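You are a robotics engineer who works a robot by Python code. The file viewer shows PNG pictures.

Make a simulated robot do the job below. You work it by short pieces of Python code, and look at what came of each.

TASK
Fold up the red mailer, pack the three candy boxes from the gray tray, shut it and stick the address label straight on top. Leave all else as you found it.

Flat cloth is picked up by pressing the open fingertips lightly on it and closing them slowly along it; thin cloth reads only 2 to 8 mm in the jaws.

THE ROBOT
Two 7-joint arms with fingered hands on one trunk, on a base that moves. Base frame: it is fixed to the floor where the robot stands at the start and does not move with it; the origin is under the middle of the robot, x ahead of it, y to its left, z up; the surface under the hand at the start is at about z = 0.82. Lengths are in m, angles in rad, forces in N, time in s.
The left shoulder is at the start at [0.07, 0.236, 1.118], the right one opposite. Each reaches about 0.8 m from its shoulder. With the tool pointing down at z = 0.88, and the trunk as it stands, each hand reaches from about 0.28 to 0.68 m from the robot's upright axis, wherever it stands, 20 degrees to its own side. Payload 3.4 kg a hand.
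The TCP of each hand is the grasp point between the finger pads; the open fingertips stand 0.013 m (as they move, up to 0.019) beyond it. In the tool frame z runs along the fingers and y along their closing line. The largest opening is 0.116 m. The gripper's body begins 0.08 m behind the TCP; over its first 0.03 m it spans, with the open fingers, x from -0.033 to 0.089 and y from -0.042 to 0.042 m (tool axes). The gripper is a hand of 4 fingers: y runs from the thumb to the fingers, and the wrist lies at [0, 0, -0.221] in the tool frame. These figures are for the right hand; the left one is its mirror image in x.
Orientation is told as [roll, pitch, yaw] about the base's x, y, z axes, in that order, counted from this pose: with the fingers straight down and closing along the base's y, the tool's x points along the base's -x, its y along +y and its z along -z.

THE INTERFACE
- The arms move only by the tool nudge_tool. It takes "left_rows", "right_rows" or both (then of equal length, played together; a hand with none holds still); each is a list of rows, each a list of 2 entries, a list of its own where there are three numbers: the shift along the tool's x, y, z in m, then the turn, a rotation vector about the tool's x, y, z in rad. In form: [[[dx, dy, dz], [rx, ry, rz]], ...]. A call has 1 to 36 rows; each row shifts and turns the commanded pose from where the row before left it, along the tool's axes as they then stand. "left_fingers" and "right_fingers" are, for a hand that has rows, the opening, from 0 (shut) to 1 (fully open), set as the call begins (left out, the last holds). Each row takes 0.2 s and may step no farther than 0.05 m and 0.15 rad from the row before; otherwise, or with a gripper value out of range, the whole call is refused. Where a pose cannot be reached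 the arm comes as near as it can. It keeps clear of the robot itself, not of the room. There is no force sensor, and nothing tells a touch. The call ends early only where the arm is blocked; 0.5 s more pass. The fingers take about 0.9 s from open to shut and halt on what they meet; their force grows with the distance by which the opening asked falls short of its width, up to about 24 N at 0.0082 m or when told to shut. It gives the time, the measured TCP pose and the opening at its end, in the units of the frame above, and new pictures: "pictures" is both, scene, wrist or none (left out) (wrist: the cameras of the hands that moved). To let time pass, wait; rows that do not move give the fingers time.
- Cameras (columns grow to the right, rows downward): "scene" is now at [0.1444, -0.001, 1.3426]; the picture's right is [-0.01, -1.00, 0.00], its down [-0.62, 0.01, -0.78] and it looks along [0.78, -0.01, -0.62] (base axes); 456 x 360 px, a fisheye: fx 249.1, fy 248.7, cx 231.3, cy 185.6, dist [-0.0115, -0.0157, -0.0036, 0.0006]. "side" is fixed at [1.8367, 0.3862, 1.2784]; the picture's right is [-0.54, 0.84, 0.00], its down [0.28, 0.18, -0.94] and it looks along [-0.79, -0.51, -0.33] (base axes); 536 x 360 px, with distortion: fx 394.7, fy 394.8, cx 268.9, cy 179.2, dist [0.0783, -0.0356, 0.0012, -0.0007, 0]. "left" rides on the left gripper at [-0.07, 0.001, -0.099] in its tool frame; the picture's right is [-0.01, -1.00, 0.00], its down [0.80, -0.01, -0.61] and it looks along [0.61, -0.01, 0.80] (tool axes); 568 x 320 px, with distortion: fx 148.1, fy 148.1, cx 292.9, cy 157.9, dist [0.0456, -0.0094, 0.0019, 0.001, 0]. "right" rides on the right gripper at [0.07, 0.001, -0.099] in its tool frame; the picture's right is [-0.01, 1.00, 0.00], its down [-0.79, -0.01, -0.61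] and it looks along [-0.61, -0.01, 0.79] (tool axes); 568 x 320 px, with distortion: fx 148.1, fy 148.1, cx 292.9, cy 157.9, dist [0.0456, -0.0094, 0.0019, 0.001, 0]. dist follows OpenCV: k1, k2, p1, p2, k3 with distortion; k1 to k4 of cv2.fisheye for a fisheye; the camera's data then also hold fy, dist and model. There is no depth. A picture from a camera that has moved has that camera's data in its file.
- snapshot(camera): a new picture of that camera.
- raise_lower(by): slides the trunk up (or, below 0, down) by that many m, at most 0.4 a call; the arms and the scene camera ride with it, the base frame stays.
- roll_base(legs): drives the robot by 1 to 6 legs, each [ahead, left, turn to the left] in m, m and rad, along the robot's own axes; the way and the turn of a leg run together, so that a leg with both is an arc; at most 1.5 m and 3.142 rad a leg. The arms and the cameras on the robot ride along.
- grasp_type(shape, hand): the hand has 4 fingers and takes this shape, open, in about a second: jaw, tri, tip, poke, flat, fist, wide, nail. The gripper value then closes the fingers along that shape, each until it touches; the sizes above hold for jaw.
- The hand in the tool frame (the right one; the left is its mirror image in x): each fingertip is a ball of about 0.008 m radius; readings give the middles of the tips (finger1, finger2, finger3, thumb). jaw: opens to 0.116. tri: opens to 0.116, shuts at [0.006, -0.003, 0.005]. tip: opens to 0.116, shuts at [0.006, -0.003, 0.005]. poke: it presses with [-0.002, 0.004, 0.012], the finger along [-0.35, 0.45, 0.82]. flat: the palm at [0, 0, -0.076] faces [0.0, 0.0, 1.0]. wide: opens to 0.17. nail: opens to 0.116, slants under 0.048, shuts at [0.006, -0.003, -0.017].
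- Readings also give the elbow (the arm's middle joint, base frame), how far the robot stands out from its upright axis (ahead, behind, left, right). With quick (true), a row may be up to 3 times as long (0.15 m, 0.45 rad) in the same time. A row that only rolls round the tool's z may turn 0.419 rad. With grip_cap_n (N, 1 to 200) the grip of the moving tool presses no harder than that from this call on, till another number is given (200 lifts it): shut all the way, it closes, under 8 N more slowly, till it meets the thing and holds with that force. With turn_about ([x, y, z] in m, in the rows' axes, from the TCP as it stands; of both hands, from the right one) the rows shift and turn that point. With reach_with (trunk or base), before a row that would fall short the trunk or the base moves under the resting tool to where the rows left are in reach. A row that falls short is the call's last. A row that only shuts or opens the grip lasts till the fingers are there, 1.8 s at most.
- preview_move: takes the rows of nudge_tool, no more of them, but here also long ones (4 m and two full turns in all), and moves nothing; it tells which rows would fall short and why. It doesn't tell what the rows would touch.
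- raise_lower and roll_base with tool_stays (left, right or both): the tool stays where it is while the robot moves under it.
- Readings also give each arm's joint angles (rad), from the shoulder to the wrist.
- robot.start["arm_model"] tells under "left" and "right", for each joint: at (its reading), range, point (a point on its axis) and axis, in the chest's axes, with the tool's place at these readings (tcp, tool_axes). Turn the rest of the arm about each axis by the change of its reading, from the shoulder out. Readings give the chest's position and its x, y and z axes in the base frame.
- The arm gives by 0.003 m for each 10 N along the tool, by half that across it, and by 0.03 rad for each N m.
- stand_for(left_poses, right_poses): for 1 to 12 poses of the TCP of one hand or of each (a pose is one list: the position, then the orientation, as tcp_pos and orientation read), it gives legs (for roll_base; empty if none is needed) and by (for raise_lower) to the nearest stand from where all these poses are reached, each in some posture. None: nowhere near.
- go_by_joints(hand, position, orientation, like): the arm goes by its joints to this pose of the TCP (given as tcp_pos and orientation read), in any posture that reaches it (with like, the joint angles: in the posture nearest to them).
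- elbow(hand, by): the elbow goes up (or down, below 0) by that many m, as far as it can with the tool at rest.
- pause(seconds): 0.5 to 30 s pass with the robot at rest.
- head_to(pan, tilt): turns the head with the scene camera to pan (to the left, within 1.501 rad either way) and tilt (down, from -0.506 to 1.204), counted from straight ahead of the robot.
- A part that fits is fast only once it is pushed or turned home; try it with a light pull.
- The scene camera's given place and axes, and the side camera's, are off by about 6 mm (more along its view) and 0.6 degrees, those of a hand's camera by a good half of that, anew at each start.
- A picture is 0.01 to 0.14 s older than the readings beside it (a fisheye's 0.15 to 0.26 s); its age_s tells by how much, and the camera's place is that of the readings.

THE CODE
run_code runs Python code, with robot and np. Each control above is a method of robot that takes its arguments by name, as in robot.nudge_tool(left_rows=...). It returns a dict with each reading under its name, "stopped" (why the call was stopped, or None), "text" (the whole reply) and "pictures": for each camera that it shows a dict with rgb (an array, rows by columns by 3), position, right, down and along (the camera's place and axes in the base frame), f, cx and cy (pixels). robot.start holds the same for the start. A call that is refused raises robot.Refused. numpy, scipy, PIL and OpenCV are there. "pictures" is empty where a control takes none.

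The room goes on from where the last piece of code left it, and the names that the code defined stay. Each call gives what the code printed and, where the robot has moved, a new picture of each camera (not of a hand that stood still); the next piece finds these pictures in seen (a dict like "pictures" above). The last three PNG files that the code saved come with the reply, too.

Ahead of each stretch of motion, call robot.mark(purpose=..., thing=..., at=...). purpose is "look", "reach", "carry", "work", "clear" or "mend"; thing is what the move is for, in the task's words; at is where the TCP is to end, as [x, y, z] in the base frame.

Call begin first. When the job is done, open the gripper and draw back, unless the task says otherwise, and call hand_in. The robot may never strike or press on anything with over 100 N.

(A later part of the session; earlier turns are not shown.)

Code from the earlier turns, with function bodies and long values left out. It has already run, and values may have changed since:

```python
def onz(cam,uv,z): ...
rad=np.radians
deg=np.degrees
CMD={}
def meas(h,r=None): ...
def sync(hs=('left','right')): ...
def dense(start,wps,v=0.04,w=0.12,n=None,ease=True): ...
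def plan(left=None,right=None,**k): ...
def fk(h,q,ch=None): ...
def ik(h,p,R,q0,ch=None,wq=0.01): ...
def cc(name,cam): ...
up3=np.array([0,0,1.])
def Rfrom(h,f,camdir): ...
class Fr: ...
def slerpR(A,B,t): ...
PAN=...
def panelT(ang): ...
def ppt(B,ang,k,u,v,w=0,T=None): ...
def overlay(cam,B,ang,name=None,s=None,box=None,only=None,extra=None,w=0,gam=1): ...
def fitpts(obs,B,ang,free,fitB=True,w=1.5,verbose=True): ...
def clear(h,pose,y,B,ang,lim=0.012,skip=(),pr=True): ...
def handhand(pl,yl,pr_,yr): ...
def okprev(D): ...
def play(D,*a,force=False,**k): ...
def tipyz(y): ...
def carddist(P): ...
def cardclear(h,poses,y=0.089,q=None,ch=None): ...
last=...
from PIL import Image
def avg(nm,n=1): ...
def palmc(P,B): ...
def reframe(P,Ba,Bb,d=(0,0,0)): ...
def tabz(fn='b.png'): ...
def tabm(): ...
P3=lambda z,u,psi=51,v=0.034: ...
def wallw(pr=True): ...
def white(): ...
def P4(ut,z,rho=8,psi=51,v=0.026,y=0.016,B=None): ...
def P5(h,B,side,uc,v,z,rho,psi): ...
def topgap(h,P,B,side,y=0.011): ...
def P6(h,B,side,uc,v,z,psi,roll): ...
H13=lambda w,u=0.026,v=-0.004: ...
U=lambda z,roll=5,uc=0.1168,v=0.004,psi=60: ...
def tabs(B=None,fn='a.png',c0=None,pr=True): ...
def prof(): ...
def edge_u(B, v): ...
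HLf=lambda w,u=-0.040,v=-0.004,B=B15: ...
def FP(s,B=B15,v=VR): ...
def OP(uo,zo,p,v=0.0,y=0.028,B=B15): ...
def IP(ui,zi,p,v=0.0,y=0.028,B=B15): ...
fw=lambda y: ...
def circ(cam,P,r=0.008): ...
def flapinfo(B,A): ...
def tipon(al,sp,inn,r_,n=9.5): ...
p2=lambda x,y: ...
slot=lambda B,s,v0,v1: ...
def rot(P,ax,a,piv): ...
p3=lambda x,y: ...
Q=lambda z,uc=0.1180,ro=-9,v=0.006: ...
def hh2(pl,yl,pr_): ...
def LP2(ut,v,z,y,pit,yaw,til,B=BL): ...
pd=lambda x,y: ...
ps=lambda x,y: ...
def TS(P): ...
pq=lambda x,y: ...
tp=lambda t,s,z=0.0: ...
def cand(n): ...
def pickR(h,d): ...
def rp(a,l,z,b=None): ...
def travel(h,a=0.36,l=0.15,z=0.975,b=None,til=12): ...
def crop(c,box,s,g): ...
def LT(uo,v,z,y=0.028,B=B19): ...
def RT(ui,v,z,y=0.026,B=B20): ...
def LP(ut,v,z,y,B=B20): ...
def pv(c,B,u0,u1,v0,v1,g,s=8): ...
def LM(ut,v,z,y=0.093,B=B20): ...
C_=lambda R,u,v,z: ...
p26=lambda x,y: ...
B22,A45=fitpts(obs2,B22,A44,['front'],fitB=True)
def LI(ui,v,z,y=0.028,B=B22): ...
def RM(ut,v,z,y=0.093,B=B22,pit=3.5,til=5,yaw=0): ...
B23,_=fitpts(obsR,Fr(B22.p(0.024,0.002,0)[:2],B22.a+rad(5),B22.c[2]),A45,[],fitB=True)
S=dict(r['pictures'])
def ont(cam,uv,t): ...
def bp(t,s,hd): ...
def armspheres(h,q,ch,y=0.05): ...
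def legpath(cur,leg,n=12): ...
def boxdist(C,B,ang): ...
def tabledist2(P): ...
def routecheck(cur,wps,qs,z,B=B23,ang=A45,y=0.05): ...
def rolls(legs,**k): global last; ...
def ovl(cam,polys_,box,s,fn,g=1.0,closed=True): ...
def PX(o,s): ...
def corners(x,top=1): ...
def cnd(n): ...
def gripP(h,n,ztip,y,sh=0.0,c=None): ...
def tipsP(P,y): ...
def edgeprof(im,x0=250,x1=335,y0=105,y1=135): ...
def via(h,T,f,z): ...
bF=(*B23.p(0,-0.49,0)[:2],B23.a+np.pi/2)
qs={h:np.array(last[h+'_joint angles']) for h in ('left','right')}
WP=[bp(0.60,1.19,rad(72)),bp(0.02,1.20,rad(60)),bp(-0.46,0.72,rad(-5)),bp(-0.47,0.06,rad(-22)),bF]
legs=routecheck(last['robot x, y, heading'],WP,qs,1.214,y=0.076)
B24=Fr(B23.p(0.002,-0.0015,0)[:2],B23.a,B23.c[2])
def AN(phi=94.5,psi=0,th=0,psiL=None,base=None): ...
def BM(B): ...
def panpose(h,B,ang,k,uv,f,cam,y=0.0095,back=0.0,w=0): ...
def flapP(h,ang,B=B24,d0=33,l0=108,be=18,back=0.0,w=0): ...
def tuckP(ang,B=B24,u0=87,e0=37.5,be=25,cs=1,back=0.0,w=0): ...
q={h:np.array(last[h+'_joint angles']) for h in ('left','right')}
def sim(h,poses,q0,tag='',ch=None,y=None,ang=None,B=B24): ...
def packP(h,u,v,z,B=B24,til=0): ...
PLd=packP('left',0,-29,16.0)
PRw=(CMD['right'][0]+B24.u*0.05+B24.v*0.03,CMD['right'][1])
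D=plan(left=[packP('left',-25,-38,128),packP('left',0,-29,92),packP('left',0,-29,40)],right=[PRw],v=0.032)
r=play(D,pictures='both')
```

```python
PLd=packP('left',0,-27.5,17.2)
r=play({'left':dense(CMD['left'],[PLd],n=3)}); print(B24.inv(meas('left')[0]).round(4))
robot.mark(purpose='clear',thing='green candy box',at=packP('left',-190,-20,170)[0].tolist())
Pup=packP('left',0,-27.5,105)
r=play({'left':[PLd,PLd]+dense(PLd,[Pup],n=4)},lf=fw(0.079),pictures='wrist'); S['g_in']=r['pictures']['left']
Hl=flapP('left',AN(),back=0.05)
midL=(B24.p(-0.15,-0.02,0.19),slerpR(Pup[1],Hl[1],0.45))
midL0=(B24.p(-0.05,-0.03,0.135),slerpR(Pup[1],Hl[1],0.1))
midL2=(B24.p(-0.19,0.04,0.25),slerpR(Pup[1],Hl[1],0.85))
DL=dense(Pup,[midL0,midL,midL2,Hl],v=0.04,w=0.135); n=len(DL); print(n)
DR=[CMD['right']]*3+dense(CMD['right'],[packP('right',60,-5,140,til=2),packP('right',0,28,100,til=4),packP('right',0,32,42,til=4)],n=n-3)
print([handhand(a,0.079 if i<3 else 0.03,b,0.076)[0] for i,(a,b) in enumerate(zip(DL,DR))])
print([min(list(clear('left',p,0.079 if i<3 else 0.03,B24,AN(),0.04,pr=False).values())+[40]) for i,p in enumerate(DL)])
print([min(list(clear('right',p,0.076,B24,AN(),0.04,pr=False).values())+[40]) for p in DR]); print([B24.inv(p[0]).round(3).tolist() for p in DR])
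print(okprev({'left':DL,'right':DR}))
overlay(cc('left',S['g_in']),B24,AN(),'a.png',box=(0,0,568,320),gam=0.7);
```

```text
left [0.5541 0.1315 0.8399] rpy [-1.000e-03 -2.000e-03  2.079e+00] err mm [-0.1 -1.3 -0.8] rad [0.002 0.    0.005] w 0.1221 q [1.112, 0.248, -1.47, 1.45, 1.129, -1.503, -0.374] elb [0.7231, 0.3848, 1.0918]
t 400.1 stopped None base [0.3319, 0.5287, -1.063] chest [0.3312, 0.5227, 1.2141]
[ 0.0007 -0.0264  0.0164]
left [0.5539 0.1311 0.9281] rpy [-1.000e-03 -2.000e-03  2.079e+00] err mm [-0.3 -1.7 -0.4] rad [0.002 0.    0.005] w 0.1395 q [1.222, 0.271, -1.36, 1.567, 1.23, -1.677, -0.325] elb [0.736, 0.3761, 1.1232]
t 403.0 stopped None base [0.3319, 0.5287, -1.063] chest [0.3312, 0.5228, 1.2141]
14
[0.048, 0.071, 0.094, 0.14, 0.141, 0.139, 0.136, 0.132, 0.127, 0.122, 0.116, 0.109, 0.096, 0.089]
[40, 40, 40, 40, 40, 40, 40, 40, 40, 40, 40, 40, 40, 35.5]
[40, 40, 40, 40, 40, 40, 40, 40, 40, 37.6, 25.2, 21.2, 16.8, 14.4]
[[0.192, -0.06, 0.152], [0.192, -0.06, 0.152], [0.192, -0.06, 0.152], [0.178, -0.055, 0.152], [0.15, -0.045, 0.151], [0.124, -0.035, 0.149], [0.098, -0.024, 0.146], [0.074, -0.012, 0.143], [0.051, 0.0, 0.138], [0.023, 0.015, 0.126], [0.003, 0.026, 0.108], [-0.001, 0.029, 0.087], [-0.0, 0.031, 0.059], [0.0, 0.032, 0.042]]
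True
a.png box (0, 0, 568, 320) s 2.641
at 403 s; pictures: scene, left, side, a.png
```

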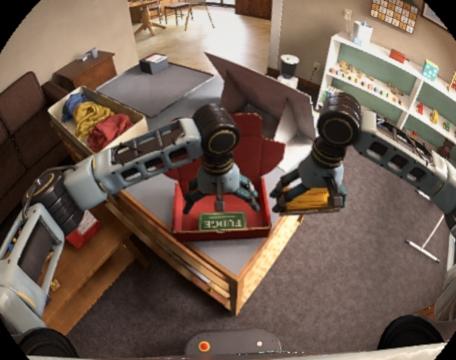

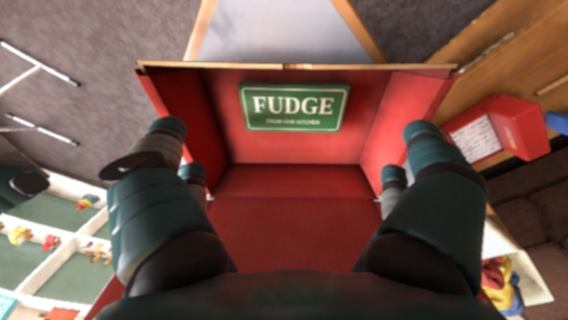

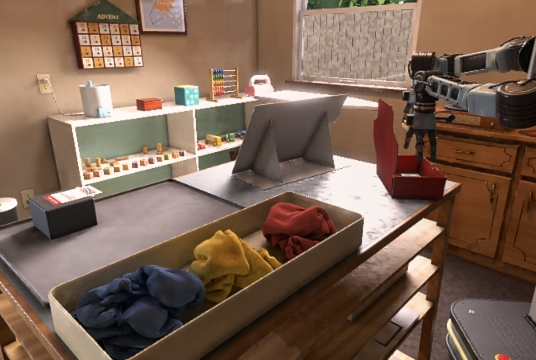

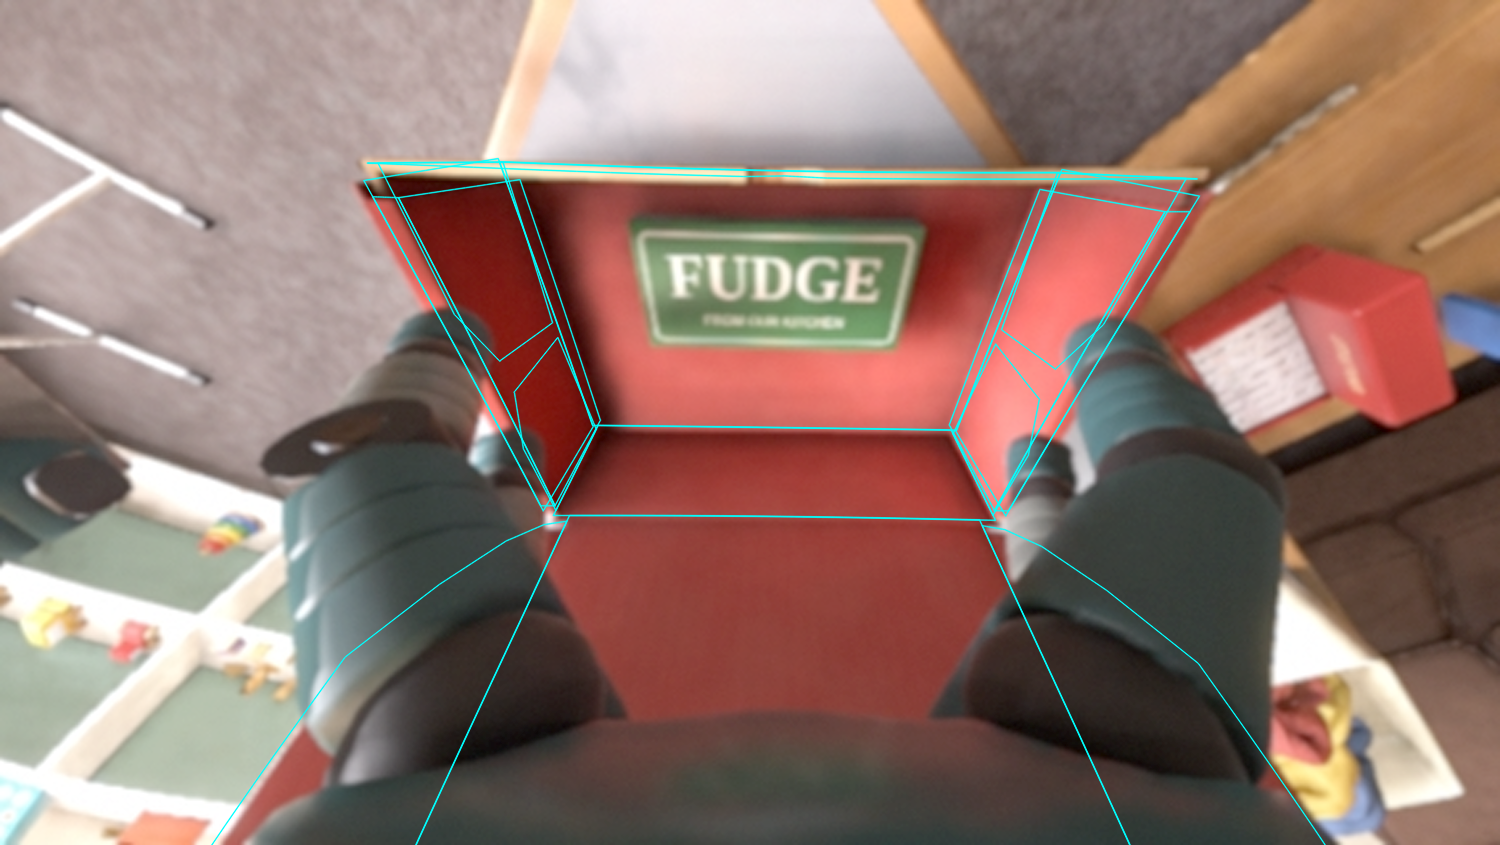

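```python
pp=PX((0,0),2.641); print(B24.inv(onz(cc('left',S['g_in']),[pp(*p) for p in [(632,222),(927,228),(897,350),(650,347)]],0.8235+0.015)).round(4))
DR=[CMD['right']]*3+dense(CMD['right'],[packP('right',60,-5,140,til=2),packP('right',0,30,100,til=4),packP('right',0,35,42,til=4)],n=n-3)
robot.mark(purpose='carry',thing='white and yellow candy boxes',at=packP('right',0,35,12)[0].tolist())
r=play({'left':DL,'right':DR},lf=fw(0.024),pictures='both'); S.update(r['pictures']); print(B24.inv(meas('right')[0]).round(4))
overlay(cc('right',S['right']),B24,AN(),'a.png',box=(0,0,568,320),gam=0.7); overlay(cc('left',S['left']),B24,AN(),'b.png',box=(130,60,460,320),gam=0.7);
overlay(cc('side',robot.snapshot(camera='side')['pictures']['side']),B24,AN(),'c.png',box=(350,60,470,210),gam=0.8);
```

```text
[[ 0.0631 -0.0533  0.015 ]
 [-0.0627 -0.0531  0.015 ]
 [-0.0625  0.005   0.015 ]
 [ 0.0662  0.0054  0.015 ]]
left [0.7476 0.1057 1.0473] rpy [0.082 0.313 0.527] err mm [-0.2 -0.5 -0.6] rad [-0.    -0.    -0.002] w 0.032 q [1.393, 0.543, -1.094, 1.164, 1.58, -1.744, -2.522] elb [0.7955, 0.4232, 1.1786]
right [0.584  0.0791 0.8642] rpy [ 0.004 -0.074 -1.069] err mm [-0.3  1.1 -1.3] rad [-0.002 -0.006 -0.001] w 0.1389 q [1.178, 0.152, -1.422, 1.239, 1.112, -1.482, -0.494] elb [0.2715, 0.1193, 1.1099]
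t 407.3 stopped None base [0.3319, 0.5287, -1.063] chest [0.334, 0.5224, 1.2145]
[-0.0002  0.0339  0.0407]
a.png box (0, 0, 568, 320) s 2.641
b.png box (130, 60, 460, 320) s 3.846
c.png box (350, 60, 470, 210) s 6.667
at 407 s; pictures: scene, right, left, side, a.png, b.png, c.png
```

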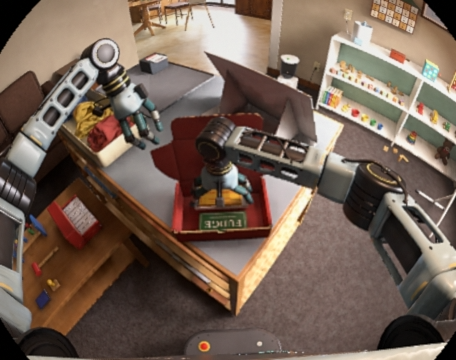

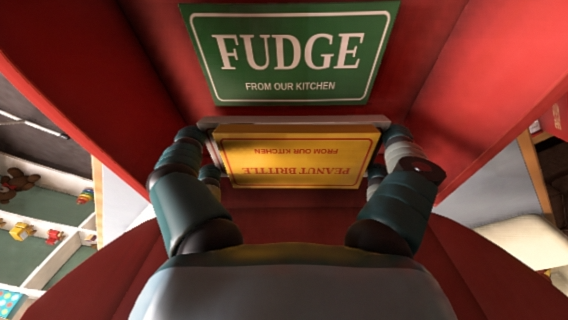

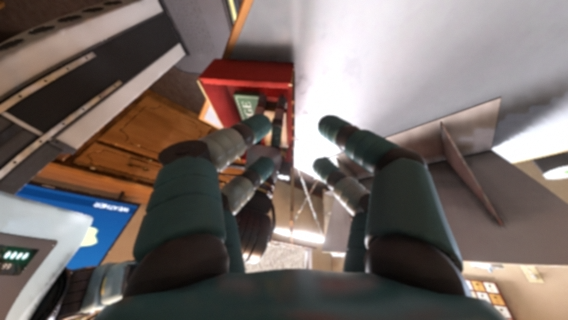

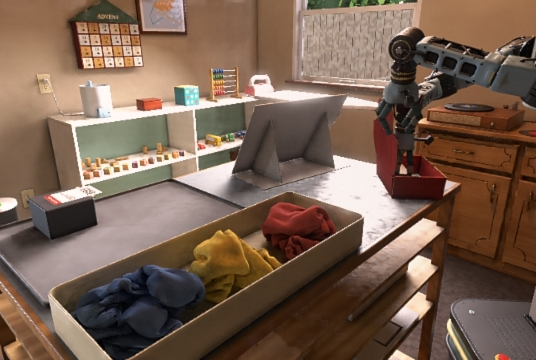

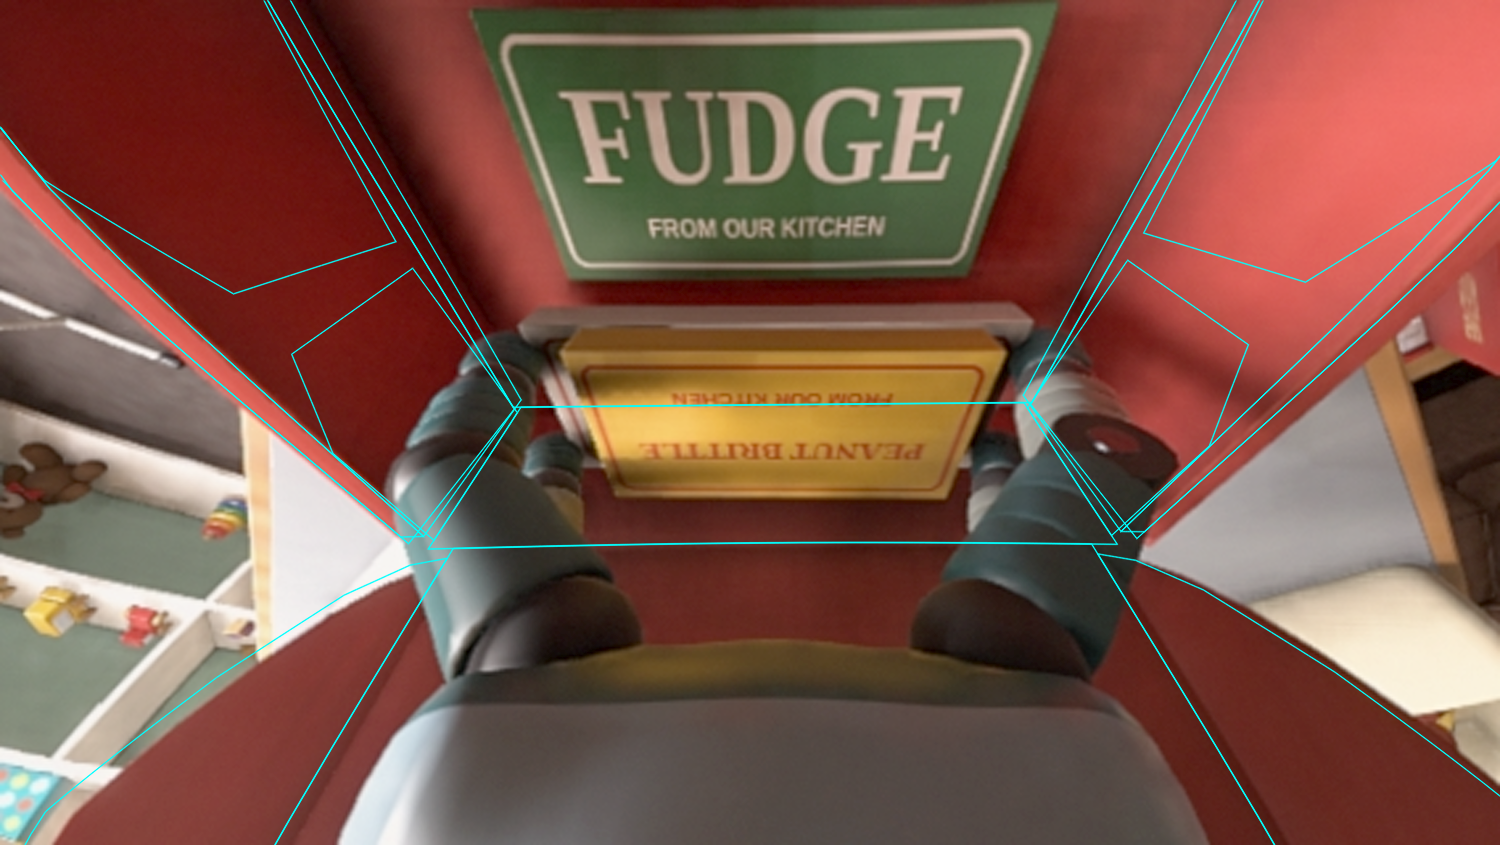

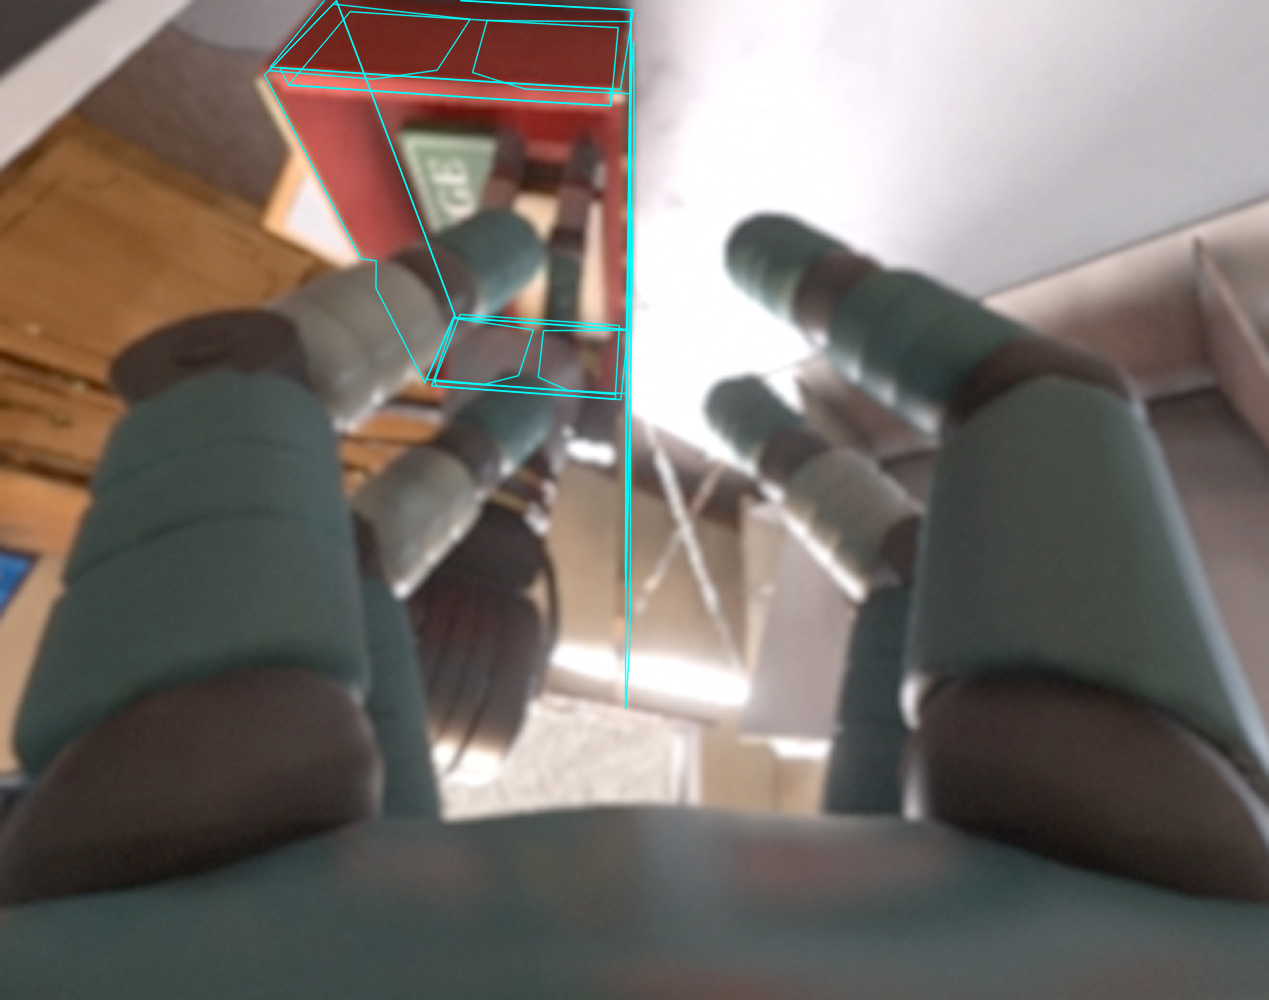

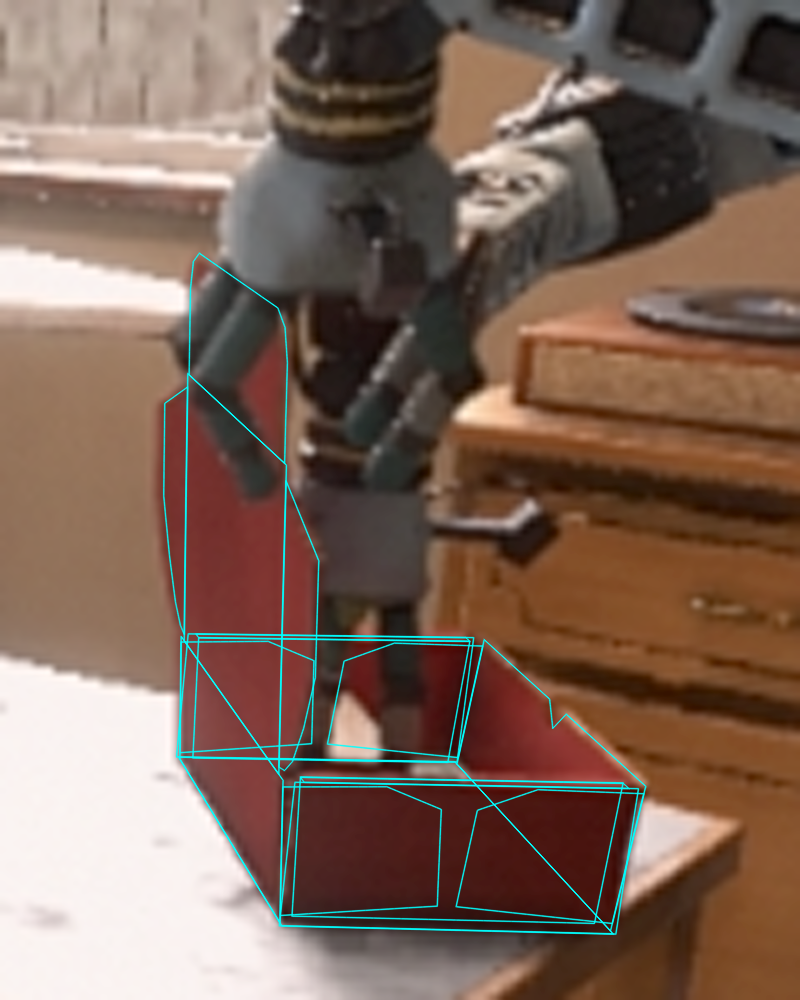

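```python
print(B24.inv(onz(cc('right',S['right']),[pp(*p) for p in [(470,10),(1058,3),(968,274),(568,280)]],0.8235+0.015)).round(4))
PRd=packP('right',0,38,13.0,til=3.5)
clear('right',PRd,0.086,B24,AN(),0.012)
r=play({'right':dense(CMD['right'],[PRd],n=3)},pictures='wrist'); print(B24.inv(meas('right')[0]).round(4))
Image.fromarray(crop(r['pictures']['right'],(100,0,480,240),4,1.3)).save('a.png')
```

```text
[[ 0.0629 -0.0534  0.015 ]
 [-0.0633 -0.0531  0.015 ]
 [-0.0636  0.0048  0.015 ]
 [ 0.0638  0.0053  0.015 ]]
   right floor: tipc+ 10, tipc- 10 | back: tipb+ 7, tipb- 7, distb- 8, distb+ 8 | lid: proxb+ 10, proxb- 10, distb- 11, distb+ 11
right [0.5841 0.0755 0.8369] rpy [ 1.000e-03 -6.000e-02 -1.069e+00] err mm [-1.7  0.1  0.4] rad [ 0.001 -0.    -0.001] w 0.139 q [1.141, 0.113, -1.44, 1.143, 1.094, -1.431, -0.538] elb [0.2759, 0.1317, 1.0984]
t 408.5 stopped None base [0.3319, 0.5287, -1.063] chest [0.3339, 0.5229, 1.2146]
[0.0014 0.0371 0.0134]
at 409 s; pictures: scene, right, side, a.png
```

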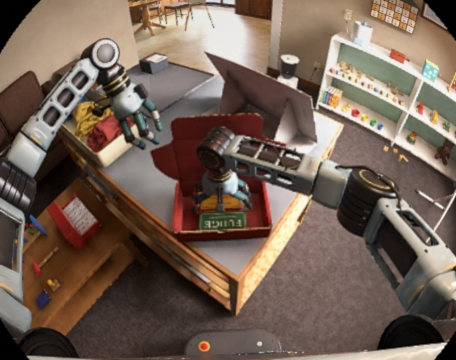

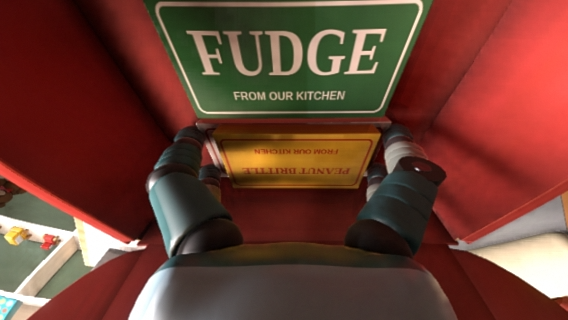

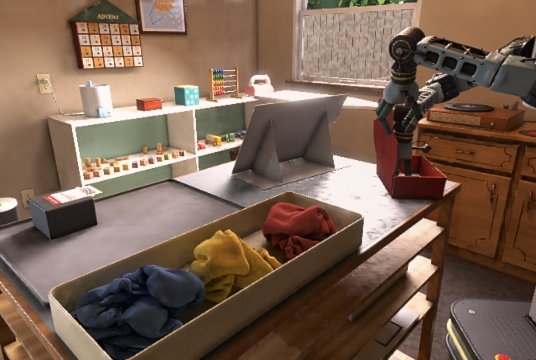

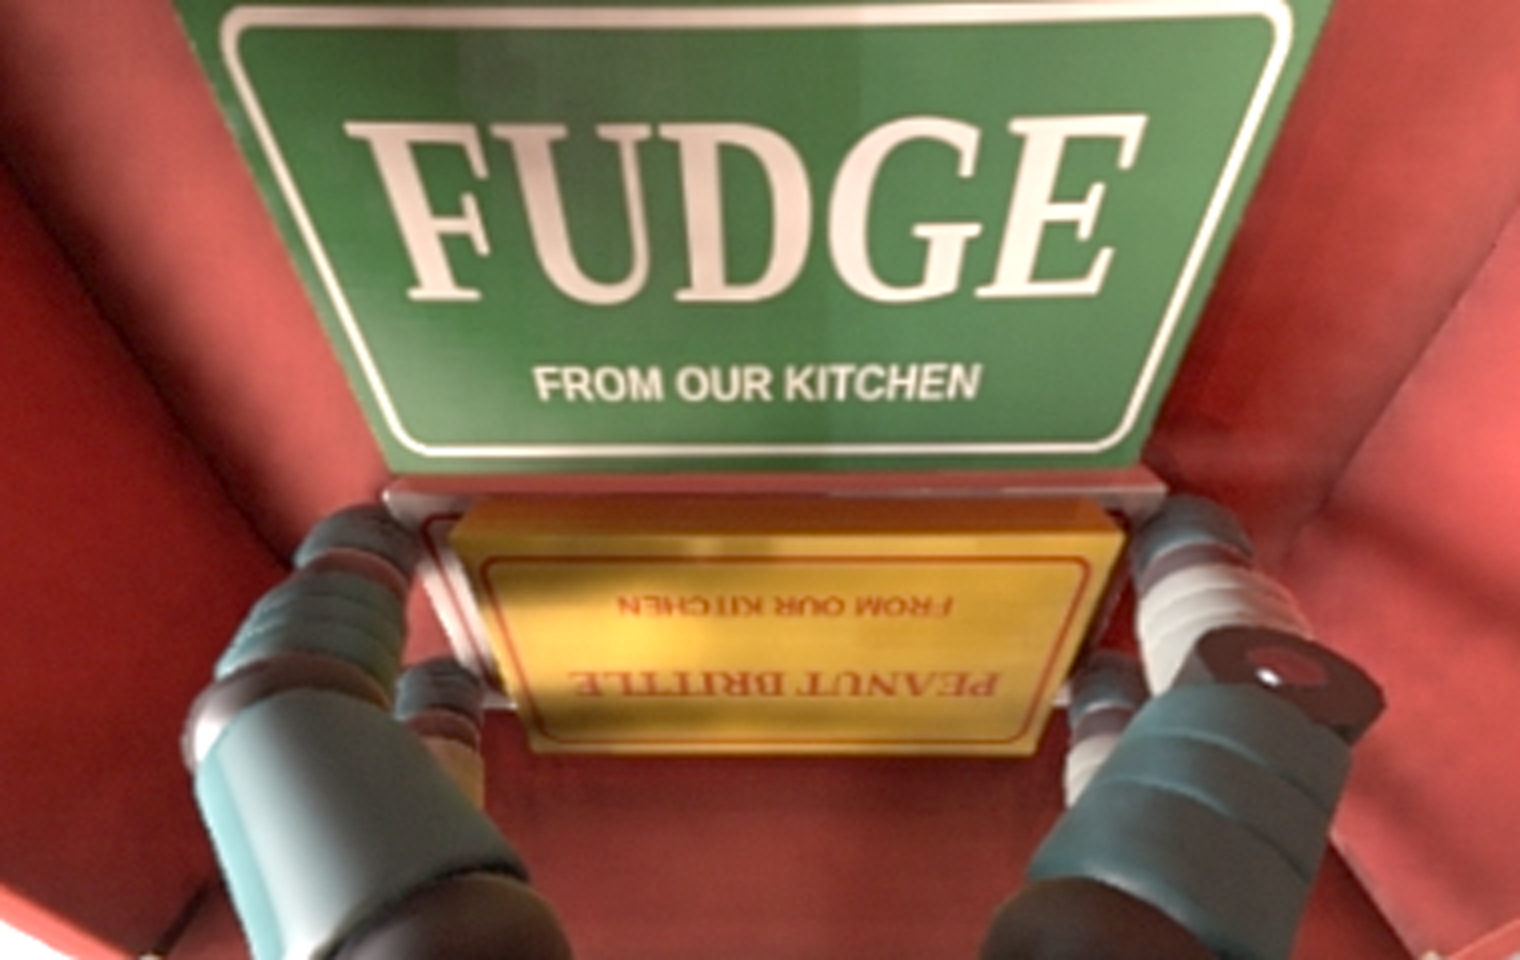

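```python
Pup=packP('right',0,15,108,til=2); Hr=flapP('right',AN(),back=0.05)
robot.mark(purpose='clear',thing='white and yellow candy boxes',at=Pup[0].tolist())
r=play({'right':[PRd,PRd]+dense(PRd,[packP('right',0,34,50,til=3.5),Pup],n=4)},rf=fw(0.086),pictures='wrist'); S['packed']=r['pictures']['right']
m0=(B24.p(0.05,-0.005,0.14),slerpR(Pup[1],Hr[1],0.1)); m1=(B24.p(0.135,-0.005,0.195),slerpR(Pup[1],Hr[1],0.45)); m2=(B24.p(0.175,0.045,0.245),slerpR(Pup[1],Hr[1],0.85))
DR=dense(Pup,[m0,m1,m2,Hr],v=0.04,w=0.135)
print([min(list(clear('right',p,0.086 if i<3 else 0.03,B24,AN(),0.04,pr=False).values())+[40]) for i,p in enumerate(DR)],cardclear('right',DR,0.03))
robot.mark(purpose='reach',thing='right dust flap',at=flapP('right',AN())[0].tolist())
r=play({'right':DR},rf=fw(0.024),pictures='both'); S.update(r['pictures']); S['left']=robot.snapshot(camera='left')['pictures']['left']
overlay(cc('right',S['packed']),B24,AN(),'a.png',box=(80,0,500,260),gam=0.7,only=()); overlay(cc('right',S['right']),B24,AN(),'b.png',box=(200,50,400,270),gam=0.7,only=('dR','lid','tuck','back'));
overlay(cc('scene',S['scene']),B24,AN(),'c.png',gam=0.7,only=('dR','dL','lid','tuck','back','front'));
```

```text
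right [0.5735 0.0968 0.9305] rpy [ 1.000e-03 -3.800e-02 -1.069e+00] err mm [-1.2  1.2 -1. ] rad [-0.002 -0.002 -0.001] w 0.1569 q [1.258, 0.197, -1.356, 1.391, 1.204, -1.639, -0.422] elb [0.2638, 0.1093, 1.1335]
t 411.0 stopped None base [0.3319, 0.5287, -1.063] chest [0.3335, 0.5222, 1.2144]
[40, 40, 40, 40, 40, 40, 40, 40, 40, 40, 40, 40, 36.9, 35.5] [218, 216, 199, 182, 166, 152, 138, 124, 112, 101, 85, 68, 51, 49]
right [ 0.4713 -0.0455  1.0477] rpy [ 0.084 -0.314  0.476] err mm [-1.8 -0.5 -0.2] rad [ 0.002 -0.    -0.001] w 0.0322 q [1.396, 0.543, -1.115, 1.176, 1.593, -1.726, -2.499] elb [0.1728, 0.0777, 1.1818]
t 414.3 stopped None base [0.3319, 0.5287, -1.063] chest [0.3325, 0.5229, 1.2163]
a.png box (80, 0, 500, 260) s 3.571
b.png box (200, 50, 400, 270) s 4.545
c.png box (134, 97, 301, 256) s 6.289
at 414 s; pictures: scene, right, side, a.png, b.png, c.png
```

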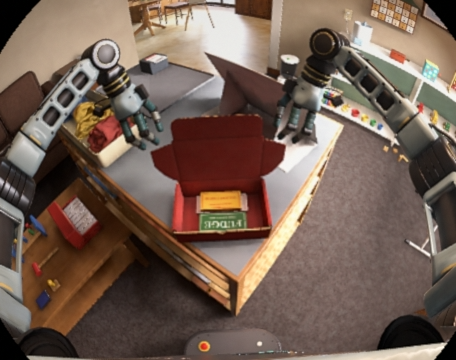

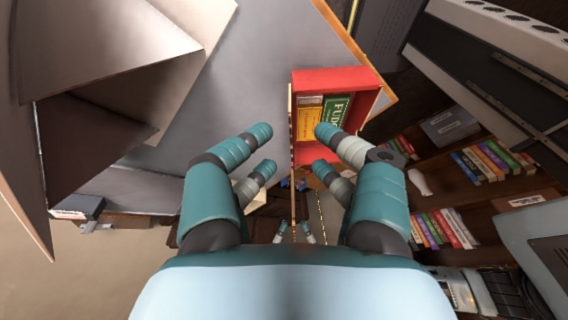

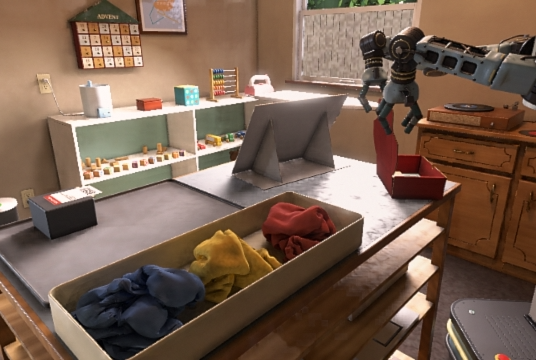

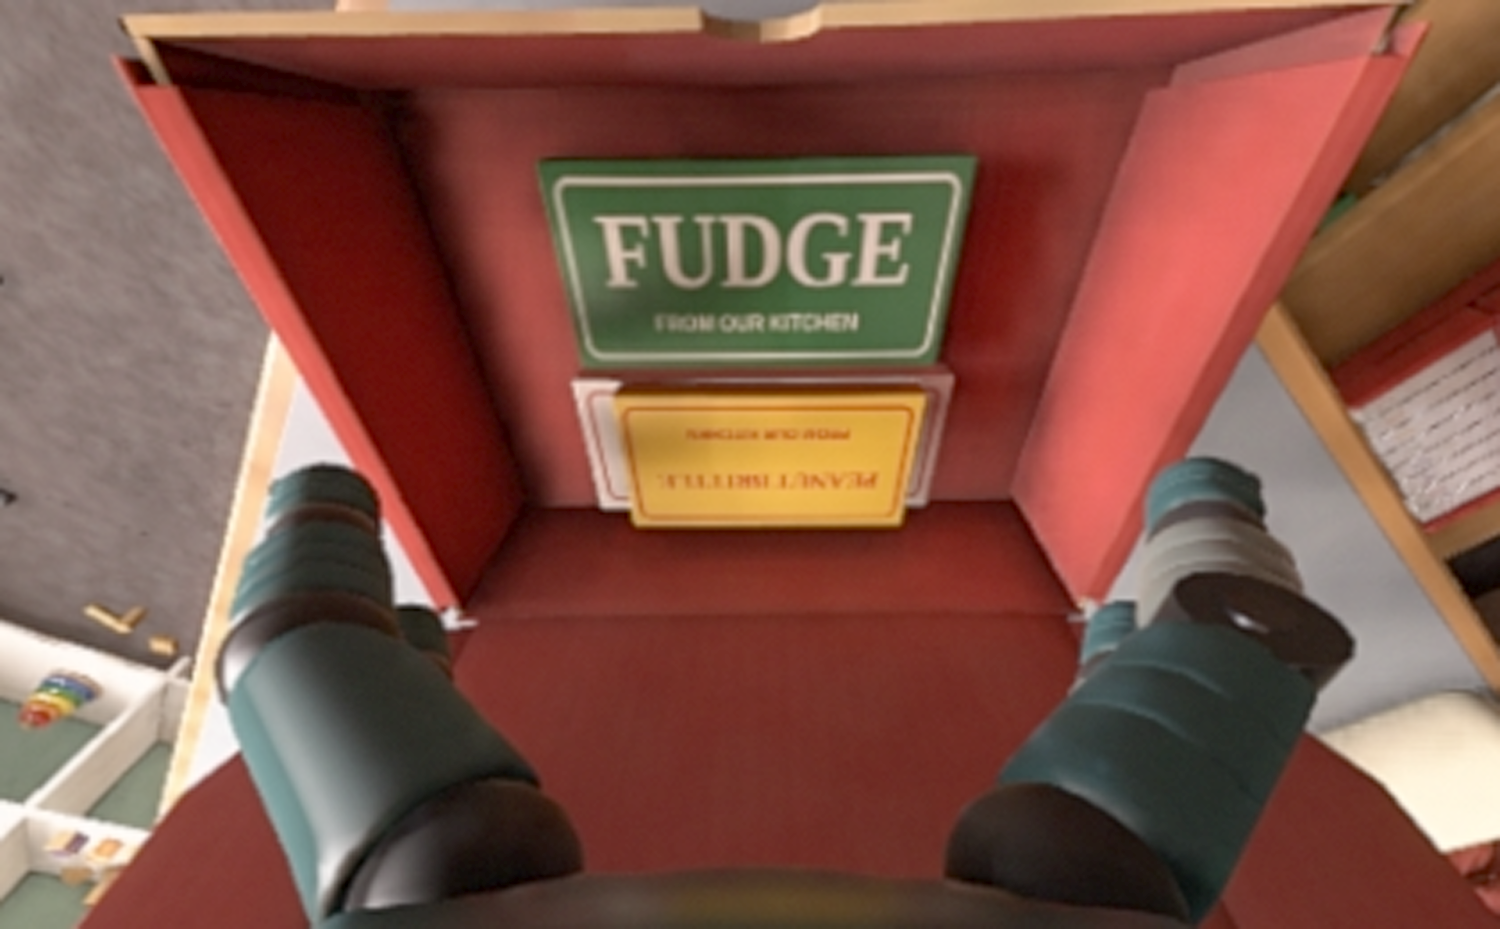

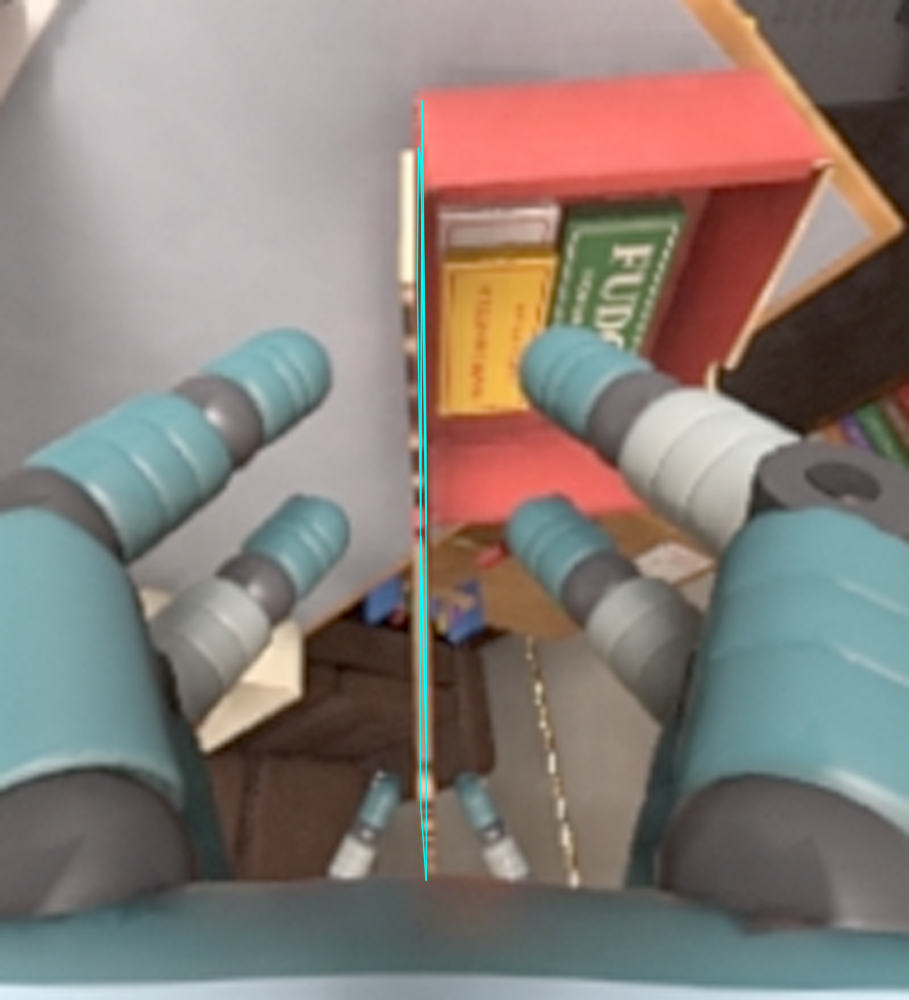

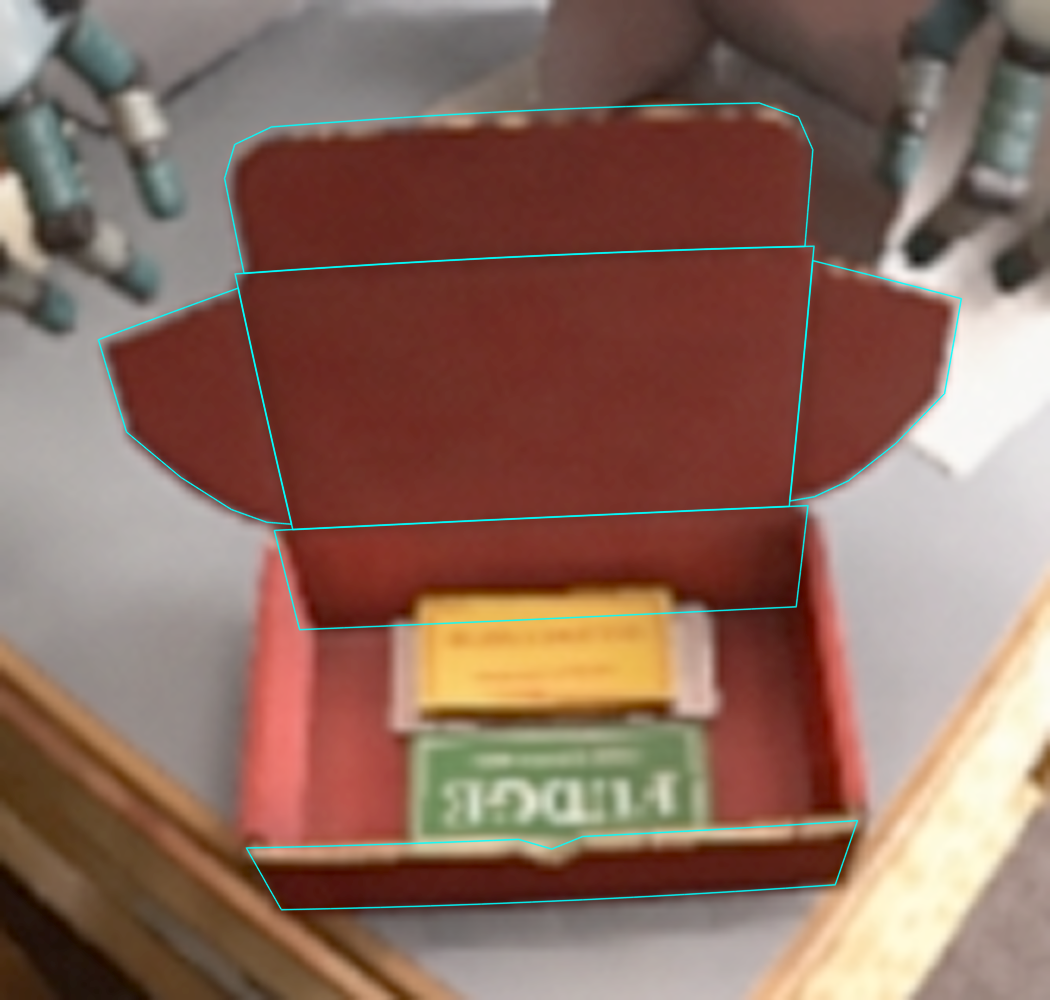

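```python
cP=cc('right',S['packed']); pq=PX((80,0),3.571); cG=cc('left',S['g_in'])
print(PAN['front'][3],PAN['tuck'][3],PAN['back'][3],PAN['sR'][3],PAN['iR'][3])
obs=[(cP,'floor',(110.5,69.9),pq(525,502)),(cP,'floor',(-110.5,69.9),pq(1012,497)),
     (cP,'lid',(107.4,141),pq(475,620)),(cP,'lid',(-107.4,141),pq(1068,617)),
     (cP,'front',(117.1,-139.6,-1.5),pq(123,17)),(cP,'front',(-117.1,-139.6,-1.5),pq(1412,1)),
     (cG,'floor',(110.5,69.9),pp(597,430)),(cG,'floor',(-110.5,69.9),pp(955,435)),
     (cG,'front',(117.1,-139.6,-1.5),pp(360,160)),(cG,'front',(-117.1,-139.6,-1.5),pp(1210,169))]
B25,A46=fitpts(obs,B24,AN(),['front','back']); print(B24.inv(B25.c).round(4),deg(B25.a-B24.a))
overlay(cP,B25,A46,'a.png',box=(80,0,500,260),gam=0.7,only=('front','back','sR','sL','iR','iL','lid','dR','dL'))
overlay(cc('right',S['right']),B25,A46,'b.png',box=(270,55,400,190),gam=0.8,only=('dR','front','oR','sR'))
overlay(cc('left',S['left']),B25,A46,'c.png',box=(185,50,320,185),gam=0.8,only=('dL','front','oL','sL'));
```

```text
[(-115.6, -71.4), (115.6, -71.4), (115.6, -140), (12, -140), (0, -129), (-12, -140), (-115.6, -140)] [(-104, 279.8), (104, 279.8), (104, 323), (98, 337), (84, 343), (-84, 343), (-98, 337), (-104, 323)] [(-115.6, 71.4), (115.6, 71.4), (115.6, 139.6), (-115.6, 139.6)] [(187.5, -68.5), (194.6, -68.5), (194.6, 68.5), (187.5, 68.5)] [(194.6, -68.5), (261, -65.5), (261, 65.5), (194.6, 68.5)]
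c [0.5685 0.1088 0.8235] a -150.98 {'front': np.float64(85.7), 'back': np.float64(84.7)} res [[0.4, 0.3], [-1.7, 0.5], [0.3, -0.7], [-2.5, -0.9], [-0.4, 0.2], [1.5, -1.9], [3.6, -1.6], [-3.3, -2.1], [1.7, 0.3], [-1.4, 1.7]]
[-0.001   0.0005  0.    ] 0.1850814549666716
a.png box (80, 0, 500, 260) s 3.571
b.png box (270, 55, 400, 190) s 7.407
c.png box (185, 50, 320, 185) s 7.407
at 414 s; pictures: a.png, b.png, c.png
```

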